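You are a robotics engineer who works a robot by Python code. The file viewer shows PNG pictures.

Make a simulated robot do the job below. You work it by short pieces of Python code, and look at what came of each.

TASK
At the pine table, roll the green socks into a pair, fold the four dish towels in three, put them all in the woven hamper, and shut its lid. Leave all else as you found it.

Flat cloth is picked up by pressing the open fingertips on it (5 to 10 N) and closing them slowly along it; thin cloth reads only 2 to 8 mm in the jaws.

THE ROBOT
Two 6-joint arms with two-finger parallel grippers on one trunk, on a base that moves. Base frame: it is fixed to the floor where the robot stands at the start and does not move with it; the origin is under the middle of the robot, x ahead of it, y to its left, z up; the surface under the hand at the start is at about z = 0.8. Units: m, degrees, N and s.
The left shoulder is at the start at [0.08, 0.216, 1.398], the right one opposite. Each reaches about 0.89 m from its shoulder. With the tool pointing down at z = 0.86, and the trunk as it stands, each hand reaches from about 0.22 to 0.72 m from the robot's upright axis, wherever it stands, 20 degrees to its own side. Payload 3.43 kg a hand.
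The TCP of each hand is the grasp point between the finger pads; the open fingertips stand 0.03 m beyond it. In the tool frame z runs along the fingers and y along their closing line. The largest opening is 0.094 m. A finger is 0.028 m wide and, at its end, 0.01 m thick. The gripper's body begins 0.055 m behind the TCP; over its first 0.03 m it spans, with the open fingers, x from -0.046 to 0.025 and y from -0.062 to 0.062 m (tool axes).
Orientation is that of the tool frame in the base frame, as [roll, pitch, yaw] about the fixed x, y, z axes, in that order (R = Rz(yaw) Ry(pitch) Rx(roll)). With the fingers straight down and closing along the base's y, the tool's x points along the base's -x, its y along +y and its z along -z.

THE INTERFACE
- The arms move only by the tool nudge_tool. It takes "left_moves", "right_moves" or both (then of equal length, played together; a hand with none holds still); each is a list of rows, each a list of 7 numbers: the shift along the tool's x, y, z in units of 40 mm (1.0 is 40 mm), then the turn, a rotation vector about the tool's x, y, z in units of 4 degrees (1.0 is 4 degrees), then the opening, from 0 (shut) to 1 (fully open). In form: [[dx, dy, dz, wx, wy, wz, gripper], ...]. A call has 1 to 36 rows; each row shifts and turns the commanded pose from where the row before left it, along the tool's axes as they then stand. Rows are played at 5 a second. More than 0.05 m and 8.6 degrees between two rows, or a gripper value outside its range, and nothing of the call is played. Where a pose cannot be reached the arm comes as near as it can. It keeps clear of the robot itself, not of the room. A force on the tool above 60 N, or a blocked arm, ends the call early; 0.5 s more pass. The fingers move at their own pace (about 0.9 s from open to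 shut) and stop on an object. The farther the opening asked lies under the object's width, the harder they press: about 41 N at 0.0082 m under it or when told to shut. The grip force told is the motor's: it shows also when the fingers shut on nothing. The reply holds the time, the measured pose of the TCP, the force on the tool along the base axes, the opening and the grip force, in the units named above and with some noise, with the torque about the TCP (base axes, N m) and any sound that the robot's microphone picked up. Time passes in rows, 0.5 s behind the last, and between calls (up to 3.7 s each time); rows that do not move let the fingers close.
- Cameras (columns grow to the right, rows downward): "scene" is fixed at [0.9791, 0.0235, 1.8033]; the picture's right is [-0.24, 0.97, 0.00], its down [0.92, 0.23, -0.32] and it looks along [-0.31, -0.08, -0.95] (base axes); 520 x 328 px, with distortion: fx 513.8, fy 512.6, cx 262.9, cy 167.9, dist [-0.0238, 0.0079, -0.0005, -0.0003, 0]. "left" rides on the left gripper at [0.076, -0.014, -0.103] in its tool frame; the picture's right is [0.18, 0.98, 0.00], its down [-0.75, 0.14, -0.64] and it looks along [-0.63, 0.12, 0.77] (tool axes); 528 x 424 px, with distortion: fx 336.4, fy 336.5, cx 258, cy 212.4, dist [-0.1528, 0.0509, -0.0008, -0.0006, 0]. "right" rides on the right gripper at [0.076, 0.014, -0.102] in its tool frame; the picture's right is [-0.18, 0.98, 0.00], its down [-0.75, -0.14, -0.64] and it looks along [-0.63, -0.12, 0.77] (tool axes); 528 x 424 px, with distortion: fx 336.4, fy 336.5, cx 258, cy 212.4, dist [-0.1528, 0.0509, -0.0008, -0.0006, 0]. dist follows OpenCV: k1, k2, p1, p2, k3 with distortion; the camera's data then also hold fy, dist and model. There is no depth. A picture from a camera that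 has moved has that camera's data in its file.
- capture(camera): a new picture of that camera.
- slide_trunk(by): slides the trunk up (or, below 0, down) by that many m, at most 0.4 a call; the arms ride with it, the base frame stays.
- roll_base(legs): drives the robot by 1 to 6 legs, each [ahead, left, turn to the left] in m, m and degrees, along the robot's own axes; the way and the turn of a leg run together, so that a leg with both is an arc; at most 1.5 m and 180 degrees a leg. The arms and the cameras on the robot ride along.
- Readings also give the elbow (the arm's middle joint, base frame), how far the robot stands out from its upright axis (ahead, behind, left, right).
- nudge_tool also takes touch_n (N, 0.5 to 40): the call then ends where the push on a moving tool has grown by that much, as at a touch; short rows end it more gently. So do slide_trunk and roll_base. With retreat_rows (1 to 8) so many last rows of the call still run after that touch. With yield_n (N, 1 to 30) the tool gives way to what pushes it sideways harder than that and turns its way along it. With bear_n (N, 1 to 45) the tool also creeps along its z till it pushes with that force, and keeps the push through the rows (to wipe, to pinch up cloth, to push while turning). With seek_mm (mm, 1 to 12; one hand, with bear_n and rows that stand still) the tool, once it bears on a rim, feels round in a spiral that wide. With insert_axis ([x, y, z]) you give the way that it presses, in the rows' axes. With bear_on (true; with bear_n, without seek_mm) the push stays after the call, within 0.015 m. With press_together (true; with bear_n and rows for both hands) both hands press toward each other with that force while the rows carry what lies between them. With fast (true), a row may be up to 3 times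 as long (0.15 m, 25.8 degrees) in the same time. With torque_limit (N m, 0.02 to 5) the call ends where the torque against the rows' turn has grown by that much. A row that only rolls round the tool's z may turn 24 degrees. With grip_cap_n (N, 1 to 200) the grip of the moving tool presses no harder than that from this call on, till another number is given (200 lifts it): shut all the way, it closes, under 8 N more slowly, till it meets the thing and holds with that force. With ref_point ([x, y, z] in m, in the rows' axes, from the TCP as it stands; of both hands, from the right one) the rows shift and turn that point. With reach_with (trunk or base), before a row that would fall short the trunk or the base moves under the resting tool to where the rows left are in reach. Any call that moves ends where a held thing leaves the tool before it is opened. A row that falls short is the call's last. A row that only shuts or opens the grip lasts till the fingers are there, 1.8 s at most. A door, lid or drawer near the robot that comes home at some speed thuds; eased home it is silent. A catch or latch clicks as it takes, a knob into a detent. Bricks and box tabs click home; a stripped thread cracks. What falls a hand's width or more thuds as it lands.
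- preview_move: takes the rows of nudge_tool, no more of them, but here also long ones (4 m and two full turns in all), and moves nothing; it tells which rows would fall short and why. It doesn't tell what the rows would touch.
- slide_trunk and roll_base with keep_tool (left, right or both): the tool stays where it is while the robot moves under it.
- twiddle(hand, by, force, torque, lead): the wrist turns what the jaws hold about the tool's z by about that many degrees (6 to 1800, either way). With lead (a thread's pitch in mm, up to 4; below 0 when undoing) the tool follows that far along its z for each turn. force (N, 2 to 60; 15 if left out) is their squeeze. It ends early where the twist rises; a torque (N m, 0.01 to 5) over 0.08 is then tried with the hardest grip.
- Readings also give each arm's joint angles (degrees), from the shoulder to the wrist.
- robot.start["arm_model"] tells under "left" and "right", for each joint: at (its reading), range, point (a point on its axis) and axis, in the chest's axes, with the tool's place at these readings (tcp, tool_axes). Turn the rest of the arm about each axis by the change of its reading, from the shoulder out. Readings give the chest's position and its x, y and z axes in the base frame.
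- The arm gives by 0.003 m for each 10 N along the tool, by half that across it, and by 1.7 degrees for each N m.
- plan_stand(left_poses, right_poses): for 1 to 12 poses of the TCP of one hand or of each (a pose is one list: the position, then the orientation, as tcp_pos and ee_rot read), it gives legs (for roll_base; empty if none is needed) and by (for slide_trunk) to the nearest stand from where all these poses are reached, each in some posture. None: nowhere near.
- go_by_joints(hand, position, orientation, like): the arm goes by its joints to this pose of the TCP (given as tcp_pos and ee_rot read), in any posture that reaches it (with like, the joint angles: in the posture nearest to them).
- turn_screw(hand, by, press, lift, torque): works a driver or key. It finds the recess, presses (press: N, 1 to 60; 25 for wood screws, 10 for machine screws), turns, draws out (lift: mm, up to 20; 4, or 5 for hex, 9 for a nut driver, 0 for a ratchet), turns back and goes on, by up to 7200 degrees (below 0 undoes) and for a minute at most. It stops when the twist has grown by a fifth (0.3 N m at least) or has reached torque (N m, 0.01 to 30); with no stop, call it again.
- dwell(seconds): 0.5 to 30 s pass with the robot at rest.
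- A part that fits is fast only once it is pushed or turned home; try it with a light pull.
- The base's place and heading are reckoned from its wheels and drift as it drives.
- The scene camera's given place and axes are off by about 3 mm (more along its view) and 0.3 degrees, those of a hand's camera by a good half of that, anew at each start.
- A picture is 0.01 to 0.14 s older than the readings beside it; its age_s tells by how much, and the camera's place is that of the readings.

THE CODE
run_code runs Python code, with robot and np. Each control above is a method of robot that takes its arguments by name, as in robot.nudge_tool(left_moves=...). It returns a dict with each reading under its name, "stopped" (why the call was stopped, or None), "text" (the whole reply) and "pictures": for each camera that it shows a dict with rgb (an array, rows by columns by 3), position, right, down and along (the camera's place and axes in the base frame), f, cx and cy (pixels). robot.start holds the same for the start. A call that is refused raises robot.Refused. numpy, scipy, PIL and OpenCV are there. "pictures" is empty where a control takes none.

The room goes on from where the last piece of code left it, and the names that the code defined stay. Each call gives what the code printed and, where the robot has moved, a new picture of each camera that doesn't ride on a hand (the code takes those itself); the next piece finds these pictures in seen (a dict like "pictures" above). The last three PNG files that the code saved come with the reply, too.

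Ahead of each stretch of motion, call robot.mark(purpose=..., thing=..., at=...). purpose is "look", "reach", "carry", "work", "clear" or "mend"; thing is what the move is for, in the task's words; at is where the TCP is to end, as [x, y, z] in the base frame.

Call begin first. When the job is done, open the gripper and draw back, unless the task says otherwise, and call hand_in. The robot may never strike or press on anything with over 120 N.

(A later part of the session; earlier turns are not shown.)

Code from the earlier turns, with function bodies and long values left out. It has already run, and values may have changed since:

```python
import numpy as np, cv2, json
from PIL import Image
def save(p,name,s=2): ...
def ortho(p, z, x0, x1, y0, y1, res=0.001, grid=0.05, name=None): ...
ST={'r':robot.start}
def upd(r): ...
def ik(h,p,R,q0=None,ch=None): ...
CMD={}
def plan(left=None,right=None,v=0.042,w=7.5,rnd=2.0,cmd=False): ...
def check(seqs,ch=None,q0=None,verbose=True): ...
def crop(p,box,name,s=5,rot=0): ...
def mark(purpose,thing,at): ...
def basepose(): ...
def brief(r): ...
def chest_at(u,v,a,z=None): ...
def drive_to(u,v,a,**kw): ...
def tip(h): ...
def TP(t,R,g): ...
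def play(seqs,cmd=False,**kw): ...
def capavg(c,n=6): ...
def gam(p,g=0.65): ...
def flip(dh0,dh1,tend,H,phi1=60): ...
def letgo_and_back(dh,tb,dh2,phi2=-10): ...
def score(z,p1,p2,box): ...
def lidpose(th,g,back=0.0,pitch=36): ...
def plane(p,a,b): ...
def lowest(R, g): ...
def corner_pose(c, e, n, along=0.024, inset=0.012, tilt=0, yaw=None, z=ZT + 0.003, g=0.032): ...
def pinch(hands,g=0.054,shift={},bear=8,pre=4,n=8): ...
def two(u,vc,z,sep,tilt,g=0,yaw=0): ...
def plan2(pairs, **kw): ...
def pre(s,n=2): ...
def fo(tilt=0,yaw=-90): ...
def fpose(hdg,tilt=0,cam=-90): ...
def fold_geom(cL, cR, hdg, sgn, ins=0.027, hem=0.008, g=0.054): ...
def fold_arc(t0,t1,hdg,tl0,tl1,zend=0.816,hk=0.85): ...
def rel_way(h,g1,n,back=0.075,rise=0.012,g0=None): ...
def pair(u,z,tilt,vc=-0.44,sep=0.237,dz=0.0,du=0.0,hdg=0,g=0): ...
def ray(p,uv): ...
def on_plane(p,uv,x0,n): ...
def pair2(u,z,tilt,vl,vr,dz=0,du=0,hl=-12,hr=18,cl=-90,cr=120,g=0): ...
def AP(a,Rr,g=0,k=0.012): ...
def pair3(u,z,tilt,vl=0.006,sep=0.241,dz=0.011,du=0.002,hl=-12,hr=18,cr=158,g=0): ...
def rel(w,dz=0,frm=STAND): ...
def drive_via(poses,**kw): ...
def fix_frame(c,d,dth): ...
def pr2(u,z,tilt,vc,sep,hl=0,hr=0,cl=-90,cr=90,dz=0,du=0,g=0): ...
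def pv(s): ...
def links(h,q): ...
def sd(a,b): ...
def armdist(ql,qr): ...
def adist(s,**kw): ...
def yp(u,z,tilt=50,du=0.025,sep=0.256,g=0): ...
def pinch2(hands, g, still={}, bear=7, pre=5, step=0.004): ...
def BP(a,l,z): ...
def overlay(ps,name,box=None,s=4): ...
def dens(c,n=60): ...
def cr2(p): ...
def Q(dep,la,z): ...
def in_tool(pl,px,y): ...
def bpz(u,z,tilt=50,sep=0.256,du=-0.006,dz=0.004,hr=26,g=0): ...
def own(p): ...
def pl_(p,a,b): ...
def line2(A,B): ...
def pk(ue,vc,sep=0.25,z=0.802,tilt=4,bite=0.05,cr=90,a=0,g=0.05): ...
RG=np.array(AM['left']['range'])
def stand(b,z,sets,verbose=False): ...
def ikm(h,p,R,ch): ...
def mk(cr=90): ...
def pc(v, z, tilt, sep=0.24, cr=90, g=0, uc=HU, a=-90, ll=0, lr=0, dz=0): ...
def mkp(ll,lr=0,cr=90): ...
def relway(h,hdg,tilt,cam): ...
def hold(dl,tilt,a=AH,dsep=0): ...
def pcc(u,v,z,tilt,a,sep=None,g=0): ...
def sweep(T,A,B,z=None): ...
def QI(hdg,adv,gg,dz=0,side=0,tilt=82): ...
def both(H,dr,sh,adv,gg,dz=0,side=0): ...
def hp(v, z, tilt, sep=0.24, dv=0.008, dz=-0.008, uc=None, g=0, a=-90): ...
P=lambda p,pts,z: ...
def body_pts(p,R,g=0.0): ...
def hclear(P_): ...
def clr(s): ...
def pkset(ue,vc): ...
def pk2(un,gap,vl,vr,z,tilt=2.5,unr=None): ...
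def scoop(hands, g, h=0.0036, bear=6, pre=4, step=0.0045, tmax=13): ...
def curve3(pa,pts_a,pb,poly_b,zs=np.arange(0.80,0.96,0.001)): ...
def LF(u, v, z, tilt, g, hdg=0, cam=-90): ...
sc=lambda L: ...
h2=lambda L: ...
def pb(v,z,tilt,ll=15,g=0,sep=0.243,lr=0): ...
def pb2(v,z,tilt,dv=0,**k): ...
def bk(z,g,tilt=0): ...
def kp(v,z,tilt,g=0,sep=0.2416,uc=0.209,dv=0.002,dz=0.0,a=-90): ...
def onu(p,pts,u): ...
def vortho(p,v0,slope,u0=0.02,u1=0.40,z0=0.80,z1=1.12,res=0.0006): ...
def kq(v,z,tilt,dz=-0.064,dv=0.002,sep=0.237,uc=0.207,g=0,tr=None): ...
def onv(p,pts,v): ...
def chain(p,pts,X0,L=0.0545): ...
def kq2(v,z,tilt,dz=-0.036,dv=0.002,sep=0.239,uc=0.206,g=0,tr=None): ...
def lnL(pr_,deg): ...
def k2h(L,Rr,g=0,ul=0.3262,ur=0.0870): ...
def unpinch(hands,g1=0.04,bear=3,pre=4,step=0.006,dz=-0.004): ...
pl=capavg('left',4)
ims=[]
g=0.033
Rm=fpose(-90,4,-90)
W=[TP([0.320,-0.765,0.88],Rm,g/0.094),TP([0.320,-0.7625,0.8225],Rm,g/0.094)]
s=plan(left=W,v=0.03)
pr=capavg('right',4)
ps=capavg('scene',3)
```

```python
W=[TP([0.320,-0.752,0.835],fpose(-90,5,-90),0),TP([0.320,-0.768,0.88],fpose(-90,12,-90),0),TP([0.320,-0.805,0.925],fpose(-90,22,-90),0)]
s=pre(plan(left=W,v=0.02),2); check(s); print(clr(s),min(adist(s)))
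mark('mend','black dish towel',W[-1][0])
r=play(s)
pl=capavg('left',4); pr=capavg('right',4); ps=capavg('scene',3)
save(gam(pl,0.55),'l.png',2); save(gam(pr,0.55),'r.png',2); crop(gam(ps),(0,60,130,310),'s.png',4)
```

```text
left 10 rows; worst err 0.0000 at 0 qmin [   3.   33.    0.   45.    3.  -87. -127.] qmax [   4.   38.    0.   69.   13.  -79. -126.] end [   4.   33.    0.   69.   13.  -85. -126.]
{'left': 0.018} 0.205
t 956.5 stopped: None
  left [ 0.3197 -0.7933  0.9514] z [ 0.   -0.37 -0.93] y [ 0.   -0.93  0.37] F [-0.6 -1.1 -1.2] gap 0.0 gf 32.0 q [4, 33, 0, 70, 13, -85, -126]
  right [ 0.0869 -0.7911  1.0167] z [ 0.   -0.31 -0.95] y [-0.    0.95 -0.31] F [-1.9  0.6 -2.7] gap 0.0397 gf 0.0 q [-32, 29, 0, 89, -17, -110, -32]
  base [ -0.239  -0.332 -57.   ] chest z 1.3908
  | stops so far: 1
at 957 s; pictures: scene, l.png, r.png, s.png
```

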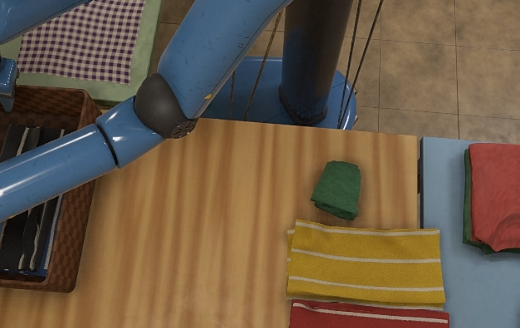

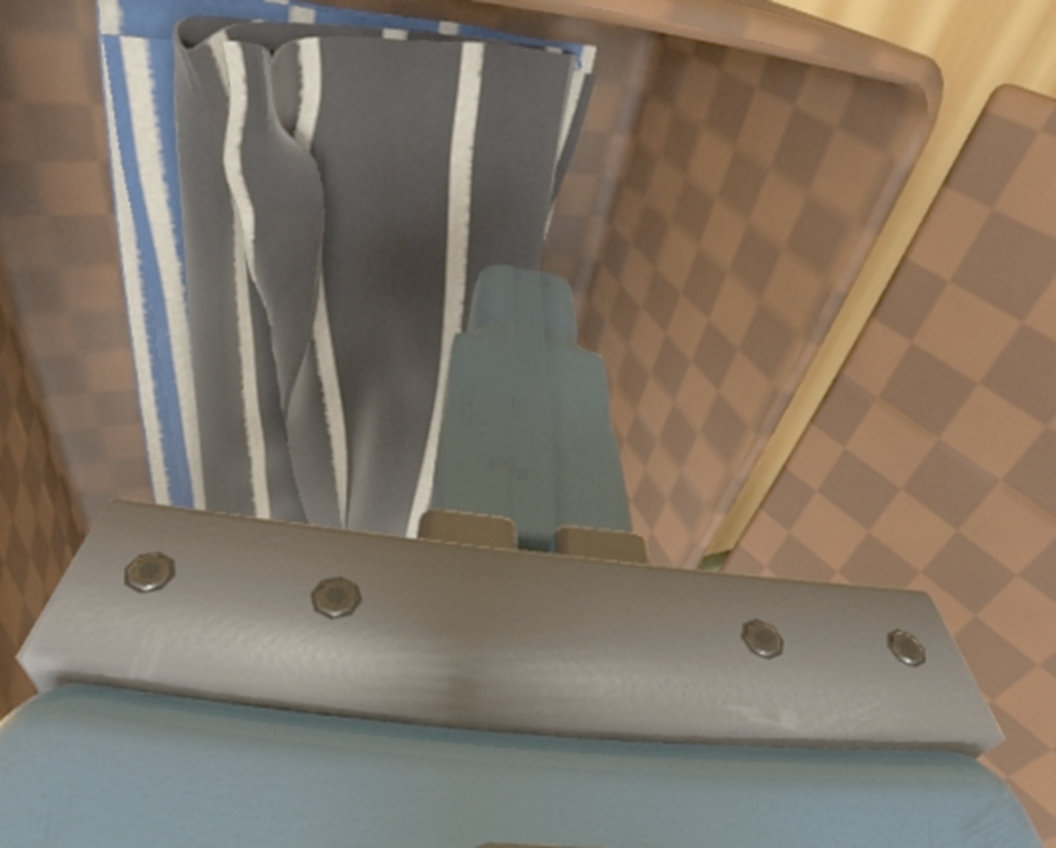

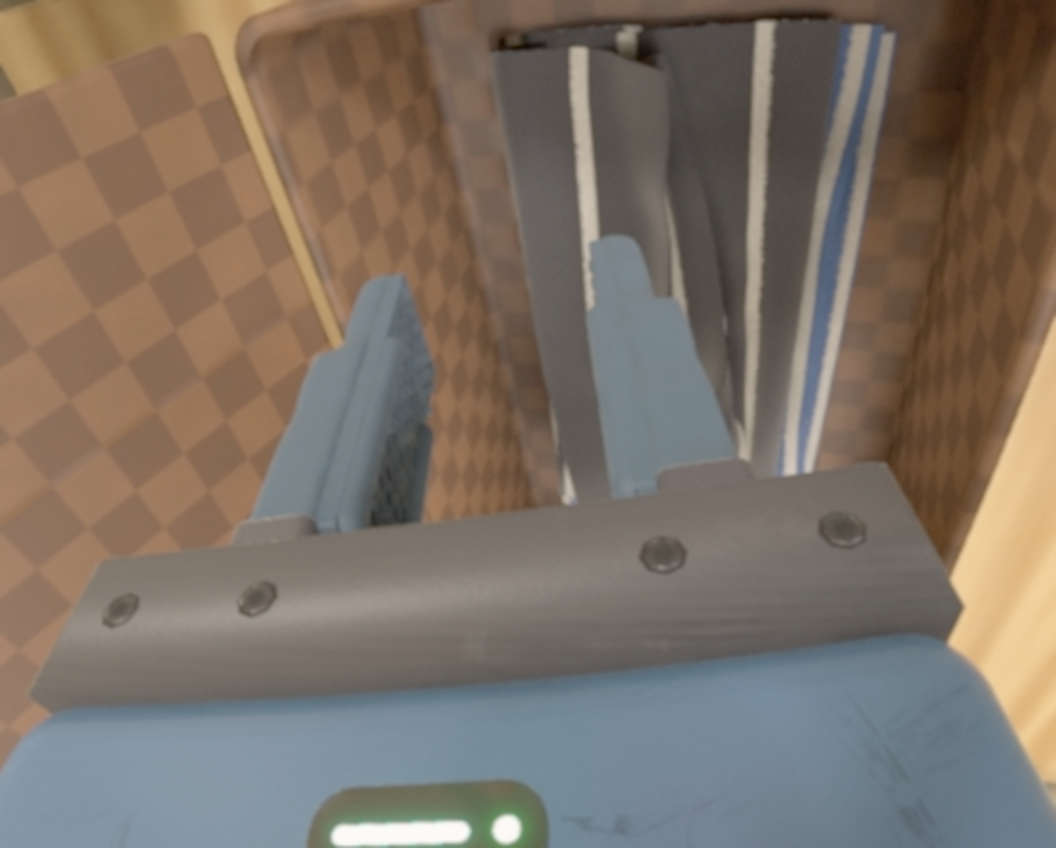

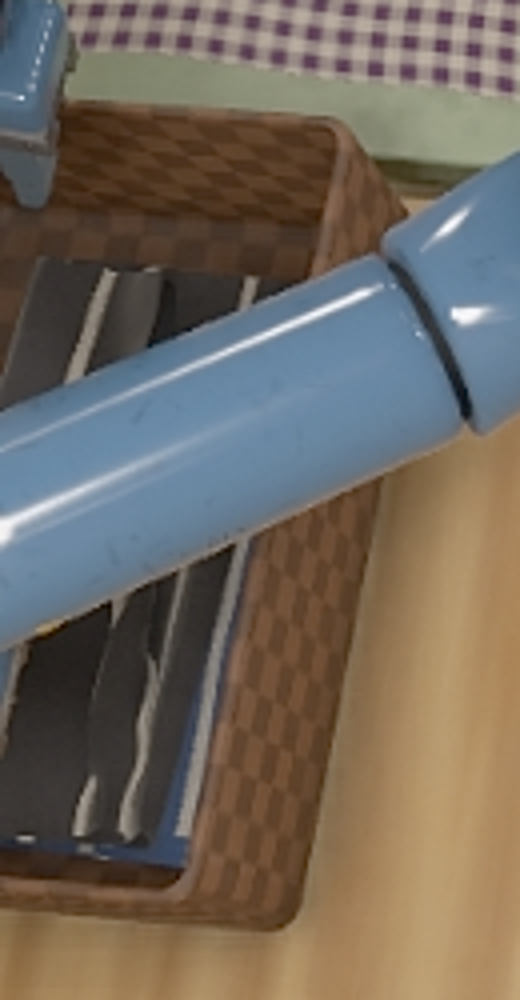

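```python
def hviews(pl,pr,ps,z=0.82,name='a.png',g=0.5):
    ims=[]
    for p in (gam(pl,g),gam(pr,g),gam(ps,g)):
        ortho(p,z,0.02,0.40,-0.91,-0.66,res=0.0005,name='t.png'); ims.append(np.array(Image.open('t.png')))
    Image.fromarray(np.hstack(ims)).save(name)
hviews(pl,pr,ps)
```

```text
at 957 s; pictures: t.png, a.png
```

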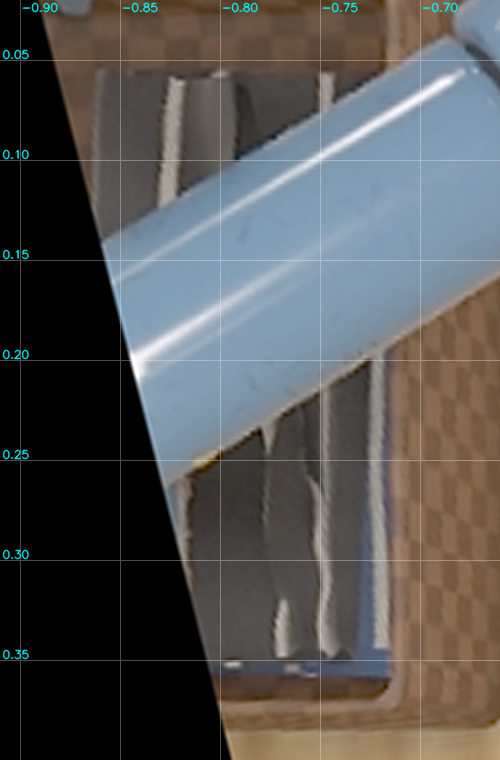

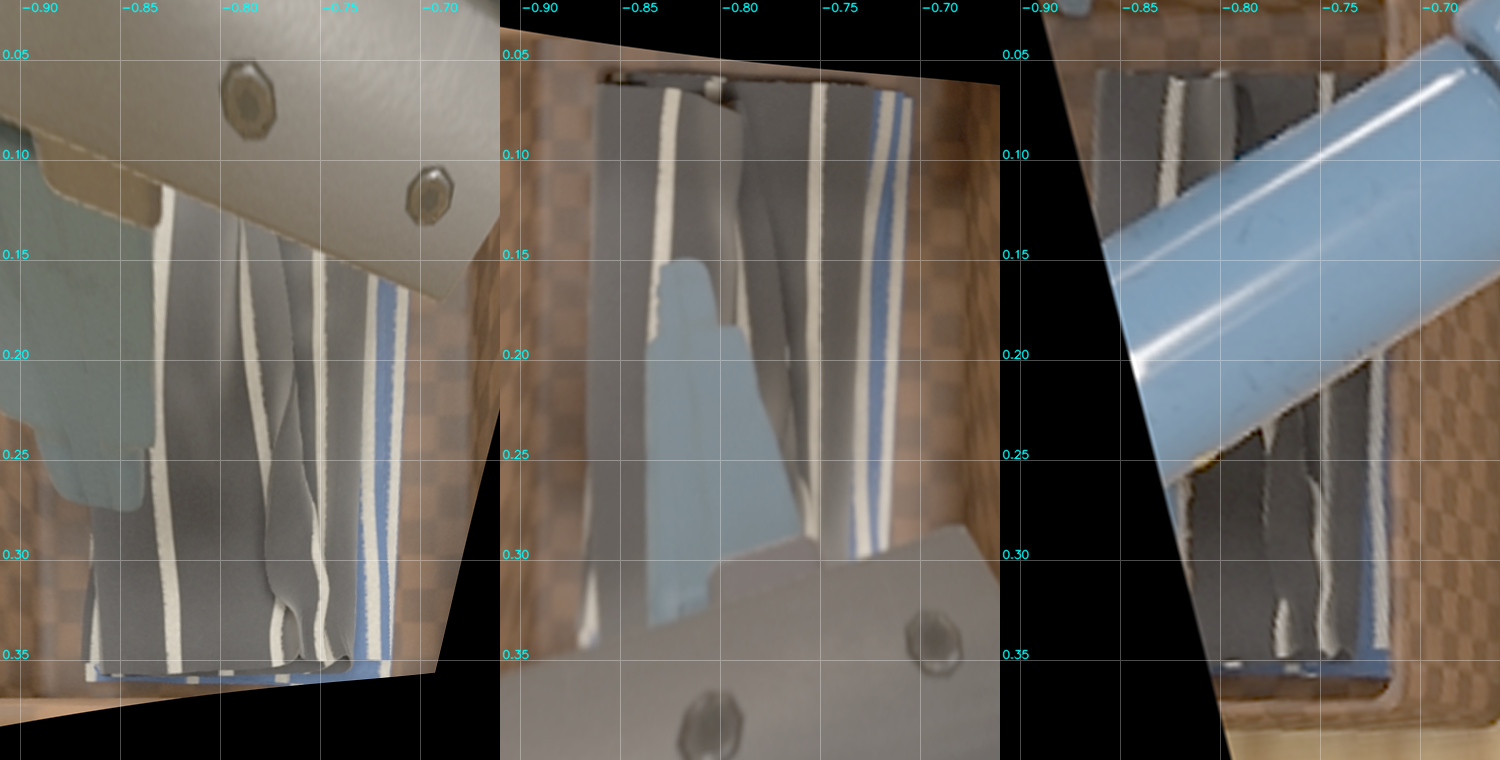

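```python
g=0.032
def kv(v,z,tilt,g=0,ul=0.324,ur=0.094,dl=0.002): return k2h((v+dl,z,tilt),(v,z,tilt),g=g,ul=ul,ur=ur)
W=[kv(-0.817,0.875,6,g/0.094),kv(-0.819,0.8225,0,g/0.094)]
s=plan2(W,v=0.028); check(s); print(clr(s),min(adist(s)))
print(clr({'left':[kv(-0.819,0.814,0,g/0.094)[0]],'right':[kv(-0.819,0.814,0,g/0.094)[1]]}))
mark('mend','black dish towel',W[-1][0][0])
r=play(s)
print(tip('left'),tip('right'))
r=pinch2(['left','right'],g,bear=4,pre=6)
print(tip('left'),tip('right'))
```

```text
left 8 rows; worst err 0.0232 at 7 qmin [  -1.   34.    0.   12.   -0.  -85. -126.] qmax [   4.   58.    0.   68.   12.  -64. -122.] end [  -1.   56.    0.   12.   -0.  -64. -122.]
right 8 rows; worst err 0.0000 at 1 qmin [ -32.   29.    0.   49.  -16. -109.  -33.] qmax [-24.  36.   0.  88.   0. -85. -31.] end [-24.  36.   0.  49.   0. -85. -33.]
{'left': 0.028, 'right': 0.018} 0.193
{'left': 0.028, 'right': 0.01}
left hand would fall short: row 6, 7, 8 (row 6: the arm is stretched; short by 0.004 m and 1.0 degrees; the last pose is in reach with the trunk moved by -0.1 m; with reach_with the robot looks for a place from which the rows are in reach)
Traceback (most recent call last):
  File "code384", line 7, in <module>
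    r=play(s)
  File "code38", line 6, in play
    if 'every row is in reach' not in t and not kw.get('force'): print(t); raise RuntimeError('preview')
                                                                           ^^^^^^^^^^^^^^^^^^^^^^^^^^^^^
RuntimeError: preview
at 957 s; pictures: scene
```

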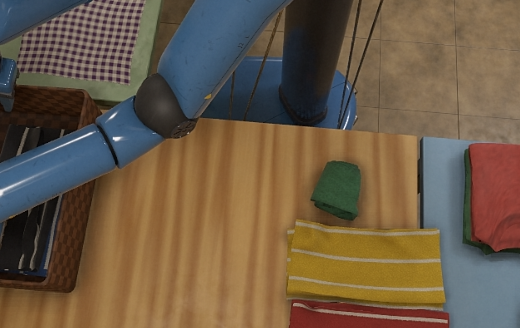

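```python
b=basepose()
for z in (1.37,1.355,1.34,1.325):
    print(z,stand(b,z,{'pinch':[kv(-0.819,0.813,0)],'land':[kv(-0.838,0.815,0)],'up':[kv(-0.765,0.93,12)],'up2':[kv(-0.78,0.97,22)],'wall':[kv(-0.875,0.85,35)]}))
stand(b,1.345,{'pinch':[kv(-0.819,0.813,0)],'land':[kv(-0.838,0.815,0)],'up':[kv(-0.765,0.93,12)]},verbose=True)
```

```text
1.37 [-3, -4, 7, 6, 37]
1.355 [-3, -4, 5, 4, 35]
1.34 [-2, -3, 2, 2, 33]
1.325 [-2, -3, 0, 0, 31]
pinch [  -1   59    0   12    0  -69 -122] [-24  36   0  57   0 -92 -33] 0.201
land [  -2   59    0   12    0  -67 -121] [-23  38   0  53   0 -91 -34] 0.202
up [   5   36    0   77    8 -103 -126] [ -34   30    0   87  -12 -112  -28] 0.186
at 957 s; pictures: none, as the robot has not moved
```

```python
for z in (1.391,1.36,1.34):
  for ul in (0.31,0.30,0.29):
    print(z,ul,stand(b,z,{'pinch':[kv(-0.819,0.813,0,ul=ul)],'land':[kv(-0.835,0.815,0,ul=ul)],'land3':[kv(-0.835,0.815,3,ul=ul)],'up':[kv(-0.765,0.93,14,ul=ul)]}))
```

```text
1.391 0.31 [-3, -4, -3, 11]
1.391 0.3 [-3, -4, -3, 11]
1.391 0.29 [-3, -3, -3, 11]
1.36 0.31 [-2, -3, -2, 6]
1.36 0.3 [-2, -3, -2, 6]
1.36 0.29 [-2, -2, -2, 6]
1.34 0.31 [-2, -2, -2, 3]
1.34 0.3 [-1, -2, -1, 3]
1.34 0.29 [19, -2, 10, 3]
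at 957 s; pictures: none, as the robot has not moved
```

```python
for a in (-63,-65,-67,-69):
  for z in (1.391,1.37):
    print(a,z,stand((b[0],b[1],a),z,{'pinch':[kv(-0.819,0.813,0,ul=0.322)],'land':[kv(-0.838,0.815,0,ul=0.322)],'up':[kv(-0.765,0.93,14,ul=0.322)],'hem':[kv(-0.76,0.82,-5,ul=0.322)]}))
print([l for l in ST['r']['text'].split('\n') if 'stands out' in l])
```

```text
-63 1.391 [-2, -3, 14, 29]
-63 1.37 [-1, -2, 10, 25]
-65 1.391 [-2, -3, 14, 30]
-65 1.37 [10, -2, 11, 25]
-67 1.391 [-1, -2, 15, 28]
-67 1.37 [22, -2, 12, 23]
-69 1.391 [-2, -3, 15, 27]
-69 1.37 [-1, -2, 12, 22]
['stands out: [0.72, 0.41, 0.36, 0.33]']
at 957 s; pictures: none, as the robot has not moved
```

```python
def ikq(h,P_,ch,seeds=None):
    best=None
    for q0 in seeds or [ST['r'][h+'_joint angles'],[0,45,0,35,0,-75,-125 if h=='left' else -30],[0,20,0,80,0,-90,-60]]:
        q,e=ik(h,P_[0],P_[1],q0,ch)
        if best is None or e<best[1]-1e-5: best=(q,e)
    return best
for bb,z in [((b[0],b[1],-57),1.35),((b[0],b[1],-65),1.37),((b[0],b[1],-65),1.35),((b[0],b[1],-68),1.35),((b[0]+0.02,b[1]+0.005,-65),1.36)]:
    ch=chest_at(*bb,z); out=[]
    for P_ in (kv(-0.819,0.813,0,ul=0.32),kv(-0.838,0.815,0,ul=0.32),kv(-0.838,0.815,3,ul=0.32)):
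        q,e=ikq('left',P_[0],ch); out.append((int(q[3]),round(e,3)))
    q,e=ikq('right',kv(-0.765,0.93,14)[1],ch)
    print(np.round(bb,3),z,out,q.round())
print(RG)
```

```text
[ -0.239  -0.332 -57.   ] 1.35 [(12, np.float64(0.012)), (12, np.float64(0.022)), (12, np.float64(0.016))] [ -35.   29.    0.   87.  -14. -110.  -28.]
[ -0.239  -0.332 -65.   ] 1.37 [(17, np.float64(0.0)), (12, np.float64(0.009)), (12, np.float64(0.003))] [ -42.   33.    0.   77.  -13. -104.  -27.]
[ -0.239  -0.332 -65.   ] 1.35 [(31, np.float64(0.0)), (12, np.float64(0.003)), (27, np.float64(0.0))] [ -42.   34.    0.   79.  -13. -107.  -28.]
[ -0.239  -0.332 -68.   ] 1.35 [(39, np.float64(0.0)), (27, np.float64(0.0)), (36, np.float64(0.0))] [ -44.   36.    0.   76.  -13. -105.  -28.]
[ -0.219  -0.327 -65.   ] 1.36 [(33, np.float64(0.0)), (12, np.float64(0.002)), (28, np.float64(0.0))] [ -40.   31.    0.   83.  -13. -107.  -29.]
[[-107.  107.]
 [ -66.  124.]
 [   0.    0.]
 [   2.  147.]
 [-164.  164.]
 [-115.  115.]
 [-172.  172.]]
at 957 s; pictures: none, as the robot has not moved
```

```python
mark('mend','black dish towel',[0.32,-0.817,0.853])
r=drive_to(b[0],b[1],-68,keep_tool='both')
r=upd(robot.slide_trunk(by=-0.04)); CMD.clear(); brief(r)
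pl=capavg('left',4); pr=capavg('right',4); ps=capavg('scene',3)
hviews(pl,pr,ps)
```

```text
t 958.6 stopped: None
  left [ 0.3206 -0.7919  0.9507] z [ 0.   -0.37 -0.93] y [ 0.   -0.93  0.37] F [-2.3 -3.2 -0.6] gap 0.0 gf 31.2 q [18, 26, 0, 81, 14, -90, -128]
  right [ 0.0878 -0.7906  1.0164] z [-0.   -0.31 -0.95] y [-0.    0.95 -0.31] F [-1.2  0.1 -0.9] gap 0.0397 gf 0.1 q [-42, 36, 0, 78, -17, -105, -32]
  base [ -0.236  -0.329 -68.   ] chest z 1.3908
  | stops so far: 1
t 959.8 stopped: None
  left [ 0.3211 -0.7912  0.9115] z [ 0.   -0.38 -0.93] y [ 0.   -0.93  0.38] F [-0.9 -1.5 -0.5] gap 0.0 gf 31.5 q [18, 26, 0, 81, 14, -90, -128]
  right [ 0.088  -0.7903  0.9771] z [-0.   -0.31 -0.95] y [-0.    0.95 -0.31] F [-1.  -1.  -2.2] gap 0.0397 gf 0.0 q [-42, 36, 0, 78, -17, -105, -32]
  base [ -0.236  -0.329 -67.9  ] chest z 1.351
  | stops so far: 1
at 960 s; pictures: scene, t.png, a.png
```

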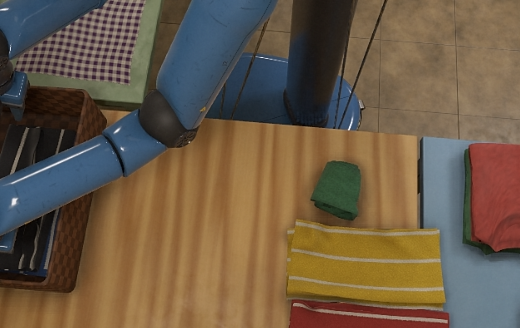

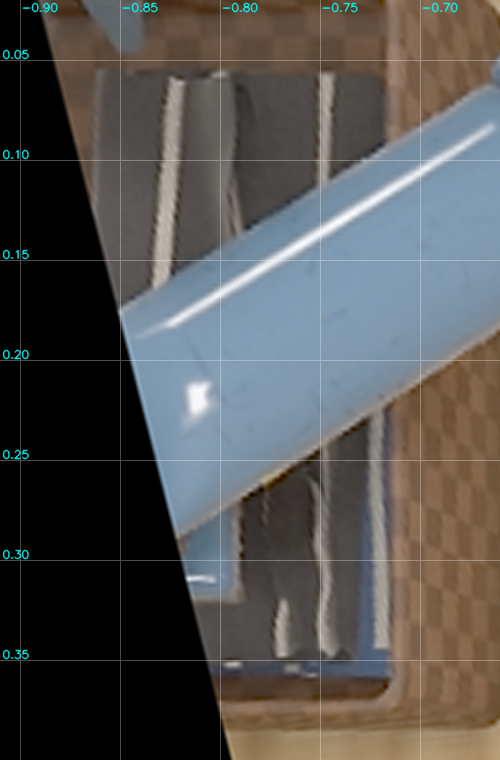

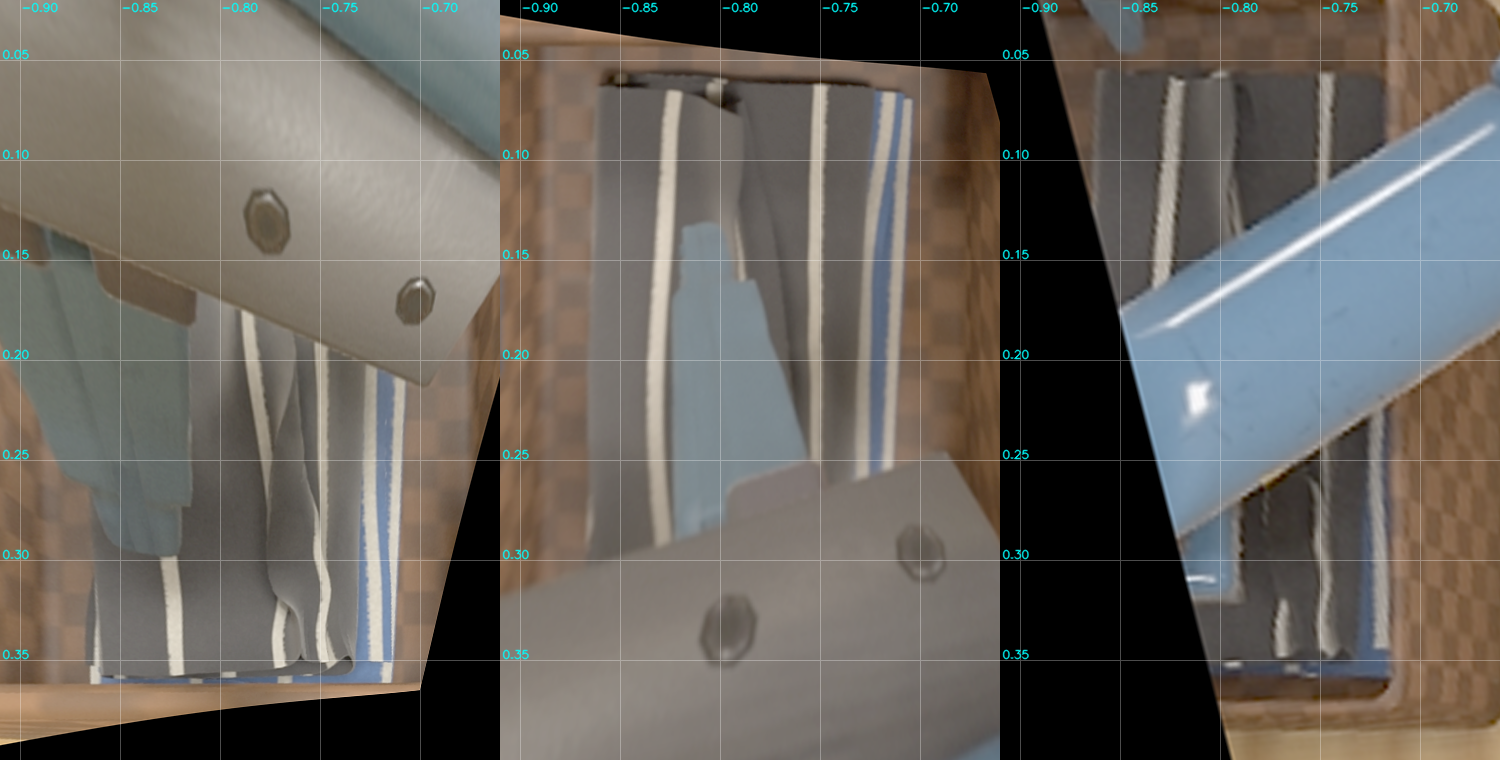

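```python
g=0.032
def kv(v,z,tilt,g=0,ul=0.321,ur=0.096,dl=0.002): return k2h((v+dl,z,tilt),(v,z,tilt),g=g,ul=ul,ur=ur)
W=[kv(-0.815,0.862,6,g/0.094),kv(-0.819,0.8225,0,g/0.094)]
s=plan2(W,v=0.024,w=6); check(s); print(clr(s),min(adist(s)))
mark('mend','black dish towel',W[-1][0][0])
r=play(s)
print(tip('left'),tip('right'))
r=pinch2(['left','right'],g,bear=4.5,pre=6)
print(tip('left'),tip('right'))
```

```text
left 7 rows; worst err 0.0000 at 1 qmin [  11.   27.    0.   42.   -0.  -93. -127.] qmax [  17.   44.    0.   79.   13.  -86. -124.] end [  11.   44.    0.   42.   -0.  -86. -124.]
right 7 rows; worst err 0.0000 at 4 qmin [ -41.   36.    0.   36.  -16. -104.  -34.] qmax [-34.  47.   0.  76.   0. -83. -31.] end [-34.  47.   0.  36.   0. -83. -34.]
{'left': 0.029, 'right': 0.018} 0.186
t 962.1 stopped: None
  left [ 0.3207 -0.8177  0.8516] z [-0. -0. -1.] y [ 0. -1.  0.] F [-0.3 -1.1  0.4] gap 0.0316 gf 0.1 q [12, 44, 0, 43, 0, -86, -123]
  right [ 0.096  -0.8189  0.8519] z [-0.  0. -1.] y [-0.  1.  0.] F [-0.7 -0.2 -0.2] gap 0.0319 gf 0.1 q [-34, 47, 0, 36, 0, -83, -34]
  base [ -0.236  -0.329 -67.9  ] chest z 1.3509
  | stops so far: 1
[ 0.3206 -0.8178  0.8216] [ 0.096  -0.8189  0.8219]
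t 971.3 stopped: None
  left [ 0.3206 -0.8173  0.8441] z [ 0.  0. -1.] y [ 0. -1. -0.] F [-0.8 -1.3  4.4] gap 0.0014 gf 0.8 q [11, 44, 0, 40, 0, -84, -123]
  right [ 0.096  -0.8189  0.8445] z [ 0. -0. -1.] y [-0.  1. -0.] F [0.4 0.5 4.5] gap 0.0061 gf 31.7 q [-34, 48, 0, 33, 0, -81, -34]
  base [ -0.236  -0.329 -67.9  ] chest z 1.351
  | stops so far: 1
[ 0.3207 -0.8172  0.8141] [ 0.0961 -0.8189  0.8145]
at 971 s; pictures: scene
```

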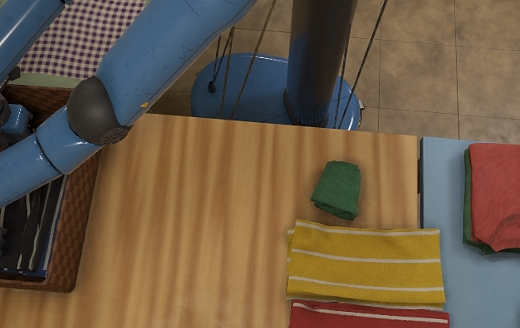

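```python
W=[kv(-0.815,0.835,2),kv(-0.802,0.872,10)]
s=pre(plan2(W,v=0.014,w=4),2); check(s); print(clr(s),min(adist(s)))
mark('mend','black dish towel',W[-1][0][0])
r=play(s)
pl=capavg('left',4); pr=capavg('right',4); ps=capavg('scene',3)
save(gam(pl,0.55),'l.png',2); save(gam(pr,0.55),'r.png',2); crop(gam(ps),(0,60,130,310),'s.png',4)
```

```text
left 8 rows; worst err 0.0000 at 3 qmin [  11.   33.    0.   40.   -0.  -95. -126.] qmax [  15.   44.    0.   70.    6.  -84. -123.] end [  15.   33.    0.   70.    6.  -95. -126.]
right 8 rows; worst err 0.0000 at 0 qmin [-39.  38.   0.  33.  -9. -94. -34.] qmax [-34.  48.   0.  61.   0. -81. -30.] end [-39.  38.   0.  61.  -9. -94. -30.]
{'left': 0.024, 'right': 0.009} 0.182
t 973.4 stopped: None
  left [ 0.3218 -0.7946  0.8999] z [-0.01 -0.17 -0.98] y [-0.   -0.98  0.17] F [-1.8 -2.  -1.2] gap 0.0 gf 32.0 q [15, 33, 0, 70, 6, -95, -126]
  right [ 0.0957 -0.7974  0.8996] z [ 0.   -0.17 -0.99] y [-0.    0.99 -0.17] F [-0.3  0.5 -2.5] gap 0.002 gf 14.5 q [-39, 38, 0, 61, -9, -94, -30]
  base [ -0.236  -0.329 -67.9  ] chest z 1.3509
  | stops so far: 1
at 973 s; pictures: scene, l.png, r.png, s.png
```

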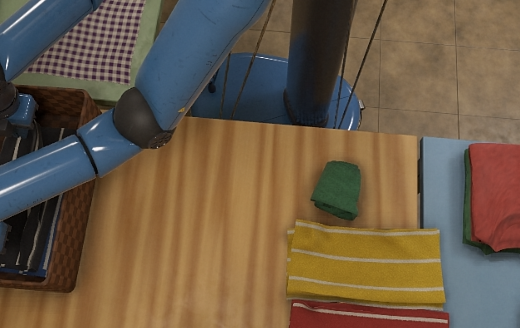

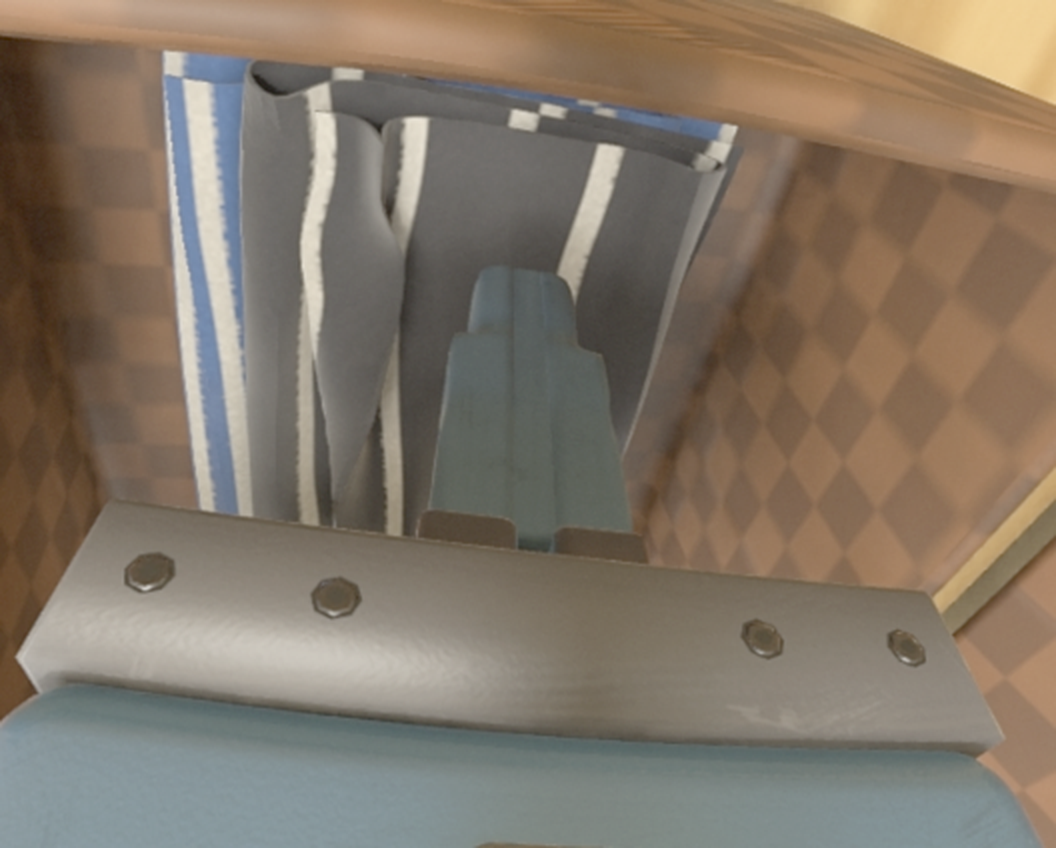

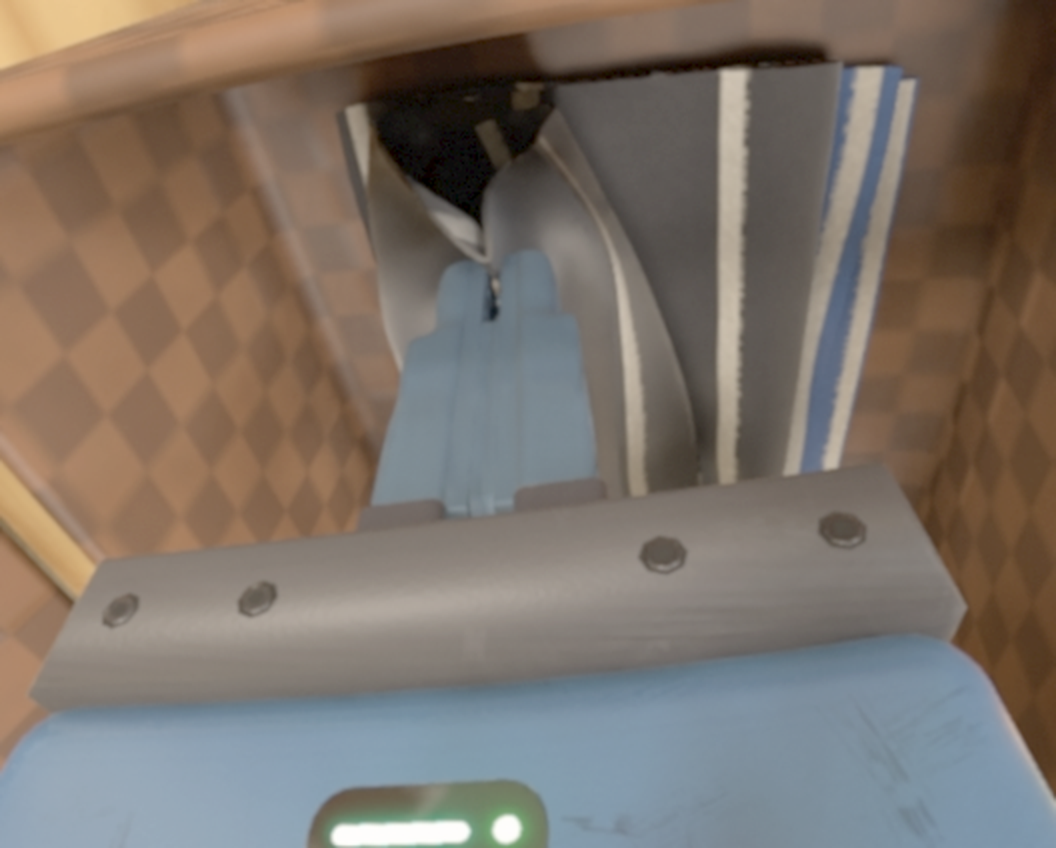

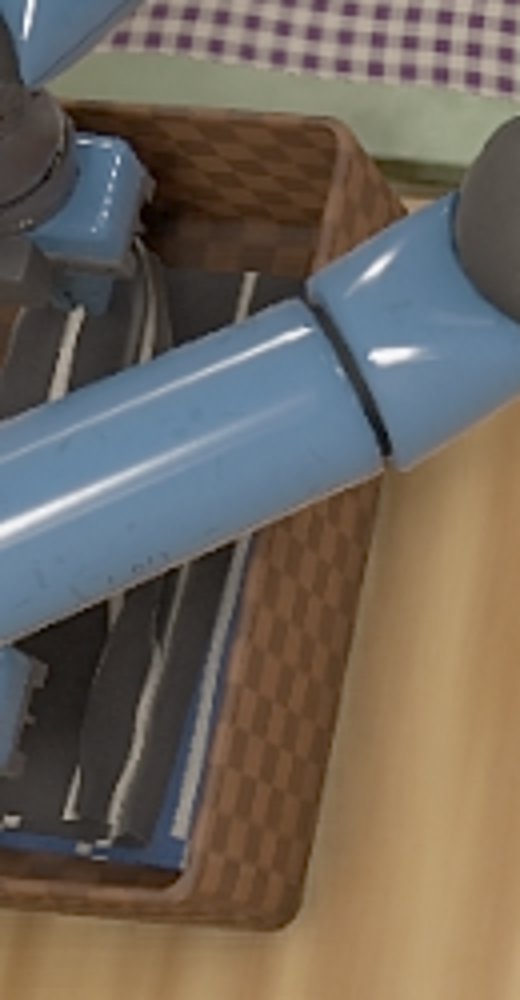

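```python
W=[TP([0.103,-0.793,0.897],fpose(-90,12,90),0),TP([0.110,-0.782,0.918],fpose(-90,13,90),0)]
s=plan(right=W,v=0.014); check(s); print(clr(s),min(adist(s)))
mark('mend','black dish towel',W[-1][0])
r=play(s)
pl=capavg('left',4); pr=capavg('right',4); ps=capavg('scene',3)
save(gam(pl,0.55),'l.png',2); save(gam(pr,0.5),'r.png',2); crop(gam(ps),(0,60,130,310),'s.png',4)
```

```text
right 6 rows; worst err 0.0000 at 5 qmin [ -43.   38.    0.   62.  -12. -101.  -30.] qmax [-39.  39.   0.  68.  -9. -95. -28.] end [ -43.   39.    0.   68.  -12. -101.  -28.]
{'right': 0.056} 0.159
t 974.8 stopped: None
  left [ 0.3218 -0.7947  0.8999] z [-0.01 -0.17 -0.98] y [-0.   -0.98  0.17] F [-1.8 -2.  -1. ] gap 0.0 gf 31.6 q [15, 33, 0, 70, 6, -95, -126]
  right [ 0.1099 -0.7745  0.947 ] z [-0.   -0.22 -0.97] y [-0.    0.97 -0.22] F [-1.4  0.3 -2.4] gap 0.002 gf 14.1 q [-43, 39, 0, 68, -12, -101, -28]
  base [ -0.236  -0.329 -67.9  ] chest z 1.3509
  | stops so far: 1
at 975 s; pictures: scene, l.png, r.png, s.png
```

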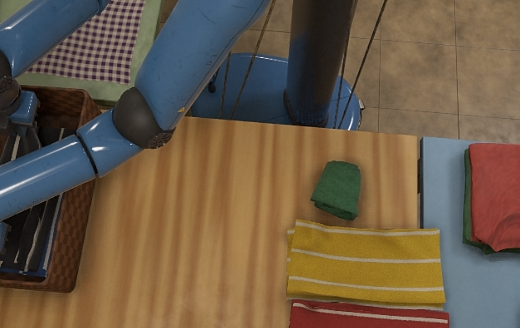

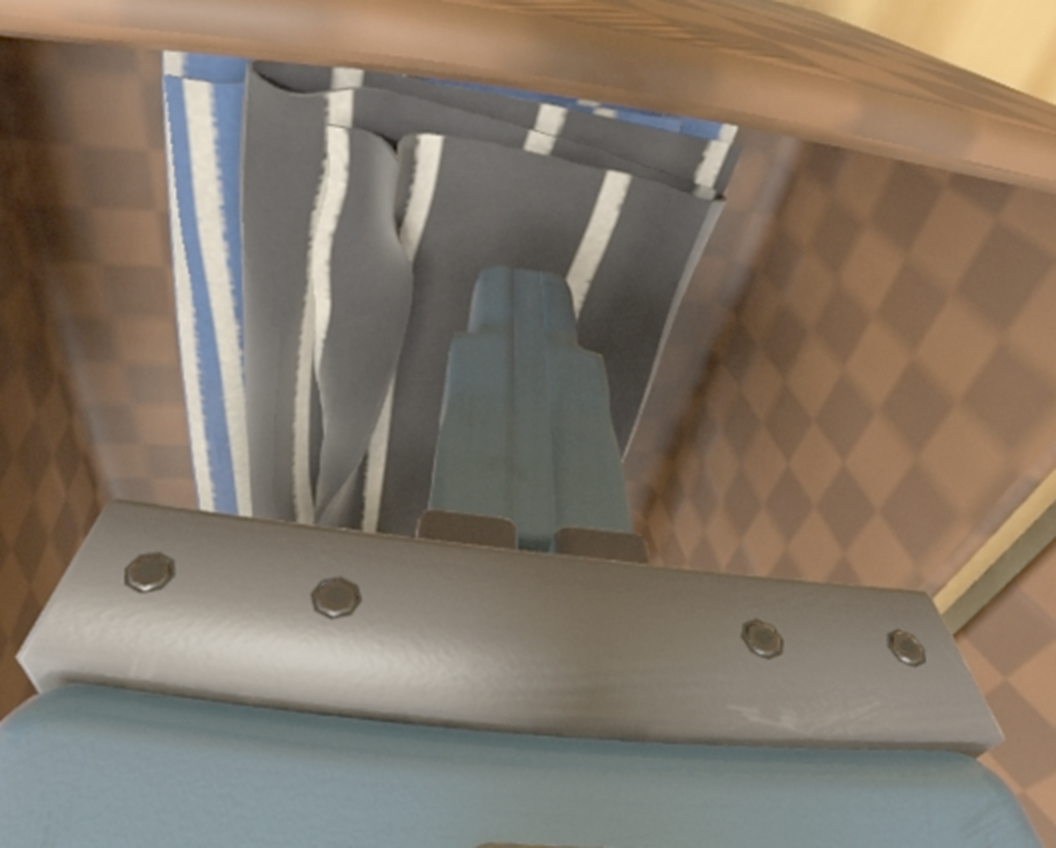

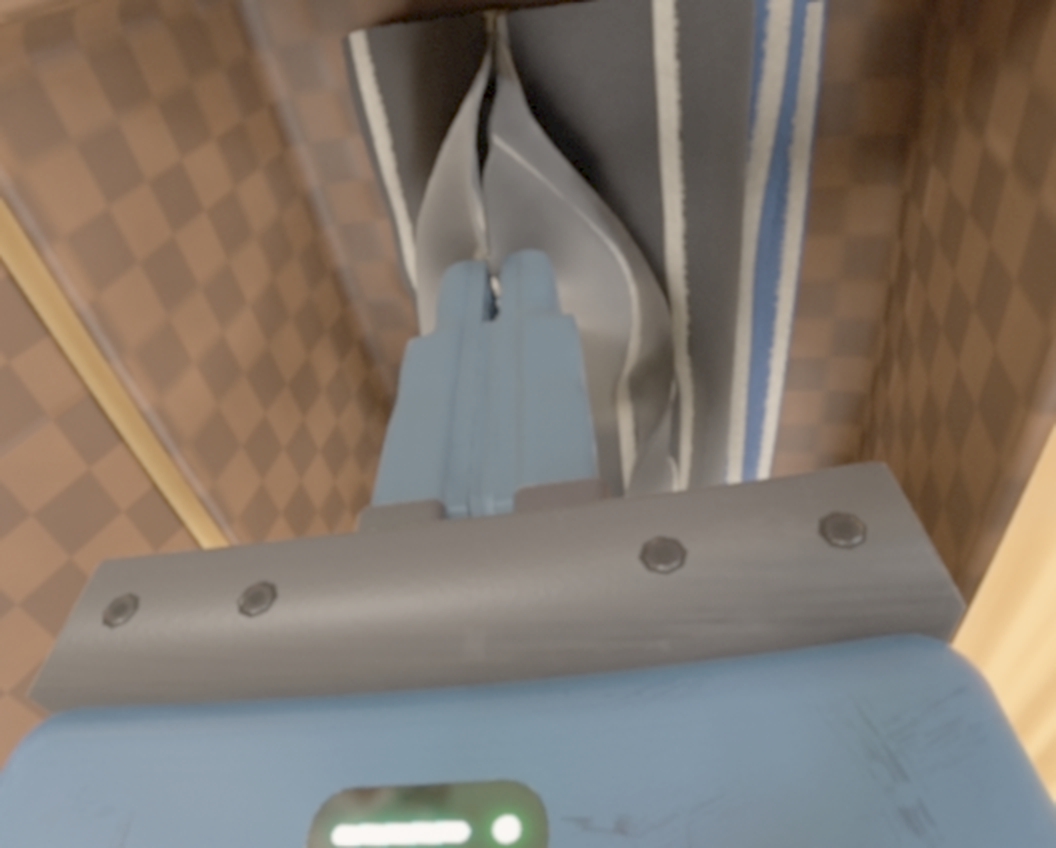

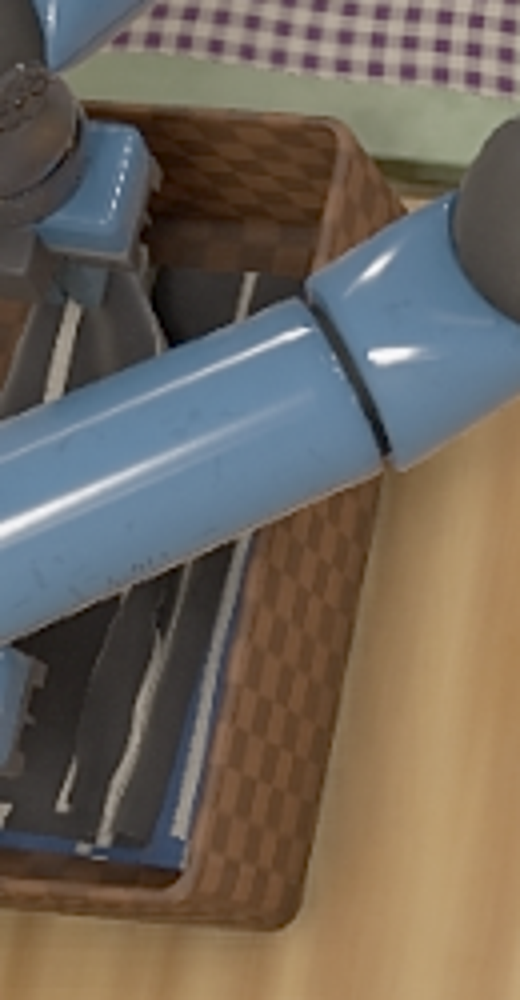

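```python
print(P(pl,[(428,138),(618,175),(722,198),(338,128),(412,280),(405,245),(580,280)],0.82))
g=0.042
W=[TP([0.305,-0.812,0.845],fpose(-90,3,-90),g/0.094),TP([0.303,-0.8135,0.821],fpose(-90,0,-90),g/0.094)]
s=pre(plan(left=W,v=0.02,w=4),0); s['left']=[(s['left'][0][0],s['left'][0][1],g/0.094)]+[(p,R,g/0.094) for p,R,_ in s['left'][1:]]
check(s); print(clr(s),min(adist(s)))
mark('mend','black dish towel',W[-1][0])
r=play(s)
r=pinch2(['left'],g,bear=7,pre=6)
print(tip('left'))
```

```text
[array([ 0.342, -0.781,  0.82 ]), array([ 0.338, -0.835,  0.82 ]), array([ 0.336, -0.87 ,  0.82 ]), array([ 0.342, -0.758,  0.82 ]), array([ 0.299, -0.781,  0.82 ]), array([ 0.31 , -0.778,  0.82 ]), array([ 0.304, -0.833,  0.82 ])]
left 5 rows; worst err 0.0000 at 4 qmin [  10.   33.    0.   49.   -0.  -95. -126.] qmax [  14.   40.    0.   69.    6.  -89. -122.] end [  10.   40.    0.   49.   -0.  -89. -122.]
{'left': 0.017} 0.125
t 976.6 stopped: None
  left [ 0.303  -0.8132  0.8508] z [ 0.  0. -1.] y [ 0. -1. -0.] F [-1.6 -1.   0. ] gap 0.042 gf 0.1 q [10, 40, 0, 49, 0, -89, -122]
  right [ 0.1099 -0.7744  0.9469] z [-0.   -0.22 -0.97] y [-0.    0.97 -0.22] F [-1.4  0.3 -2.3] gap 0.002 gf 14.4 q [-43, 39, 0, 68, -12, -101, -28]
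  base [ -0.236  -0.329 -67.9  ] chest z 1.351
  | stops so far: 1
t 985.5 stopped: None
  left [ 0.3032 -0.8146  0.8429] z [ 0.01 -0.   -1.  ] y [ 0. -1.  0.] F [-0.7 -1.3  7.3] gap 0.0026 gf 6.6 q [10, 40, 0, 47, 0, -87, -122]
  right [ 0.1096 -0.7742  0.9472] z [-0.   -0.22 -0.97] y [-0.    0.97 -0.22] F [-1.6 -0.2 -1.9] gap 0.002 gf 14.3 q [-43, 39, 0, 68, -12, -101, -28]
  base [ -0.236  -0.329 -67.9  ] chest z 1.351
  | stops so far: 1
[ 0.3034 -0.8147  0.8129]
at 986 s; pictures: scene
```

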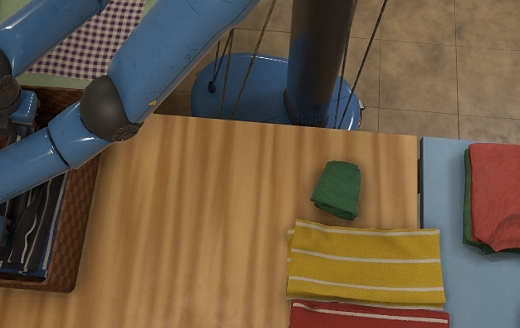

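```python
W=[k2h((-0.805,0.85,6),(-0.780,0.919,13),ul=0.309,ur=0.105),k2h((-0.772,0.925,14),(-0.774,0.925,14),ul=0.319,ur=0.097)]
s=pre(plan2(W,v=0.016,w=4),1); check(s); print(clr(s),min(adist(s)))
mark('mend','black dish towel',W[-1][0][0])
r=play(s)
pl=capavg('left',4); pr=capavg('right',4); ps=capavg('scene',3)
save(gam(pl,0.55),'l.png',2); save(gam(pr,0.5),'r.png',2); crop(gam(ps),(0,60,130,310),'s.png',4)
```

```text
left 11 rows; worst err 0.0000 at 2 qmin [  10.   29.    0.   47.   -0. -104. -127.] qmax [  18.   41.    0.   87.    9.  -87. -122.] end [  18.   29.    0.   87.    9. -104. -127.]
right 11 rows; worst err 0.0000 at 8 qmin [ -43.   36.    0.   68.  -13. -104.  -29.] qmax [ -43.   39.    0.   74.  -12. -101.  -28.] end [ -43.   36.    0.   74.  -13. -104.  -29.]
{'left': 0.009, 'right': 0.064} 0.125
t 988.4 stopped: None
  left [ 0.3189 -0.7641  0.9517] z [-0.   -0.24 -0.97] y [ 0.   -0.97  0.24] F [-1.2 -2.5 -0.4] gap 0.0026 gf 5.9 q [18, 28, 0, 87, 9, -104, -126]
  right [ 0.0977 -0.7671  0.9545] z [-0.   -0.24 -0.97] y [ 0.    0.97 -0.24] F [ 1.5  0.1 -3.9] gap 0.002 gf 14.9 q [-43, 36, 0, 74, -13, -104, -28]
  base [ -0.236  -0.329 -67.9  ] chest z 1.3509
  | stops so far: 1
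at 990 s; pictures: scene, l.png, r.png, s.png
```

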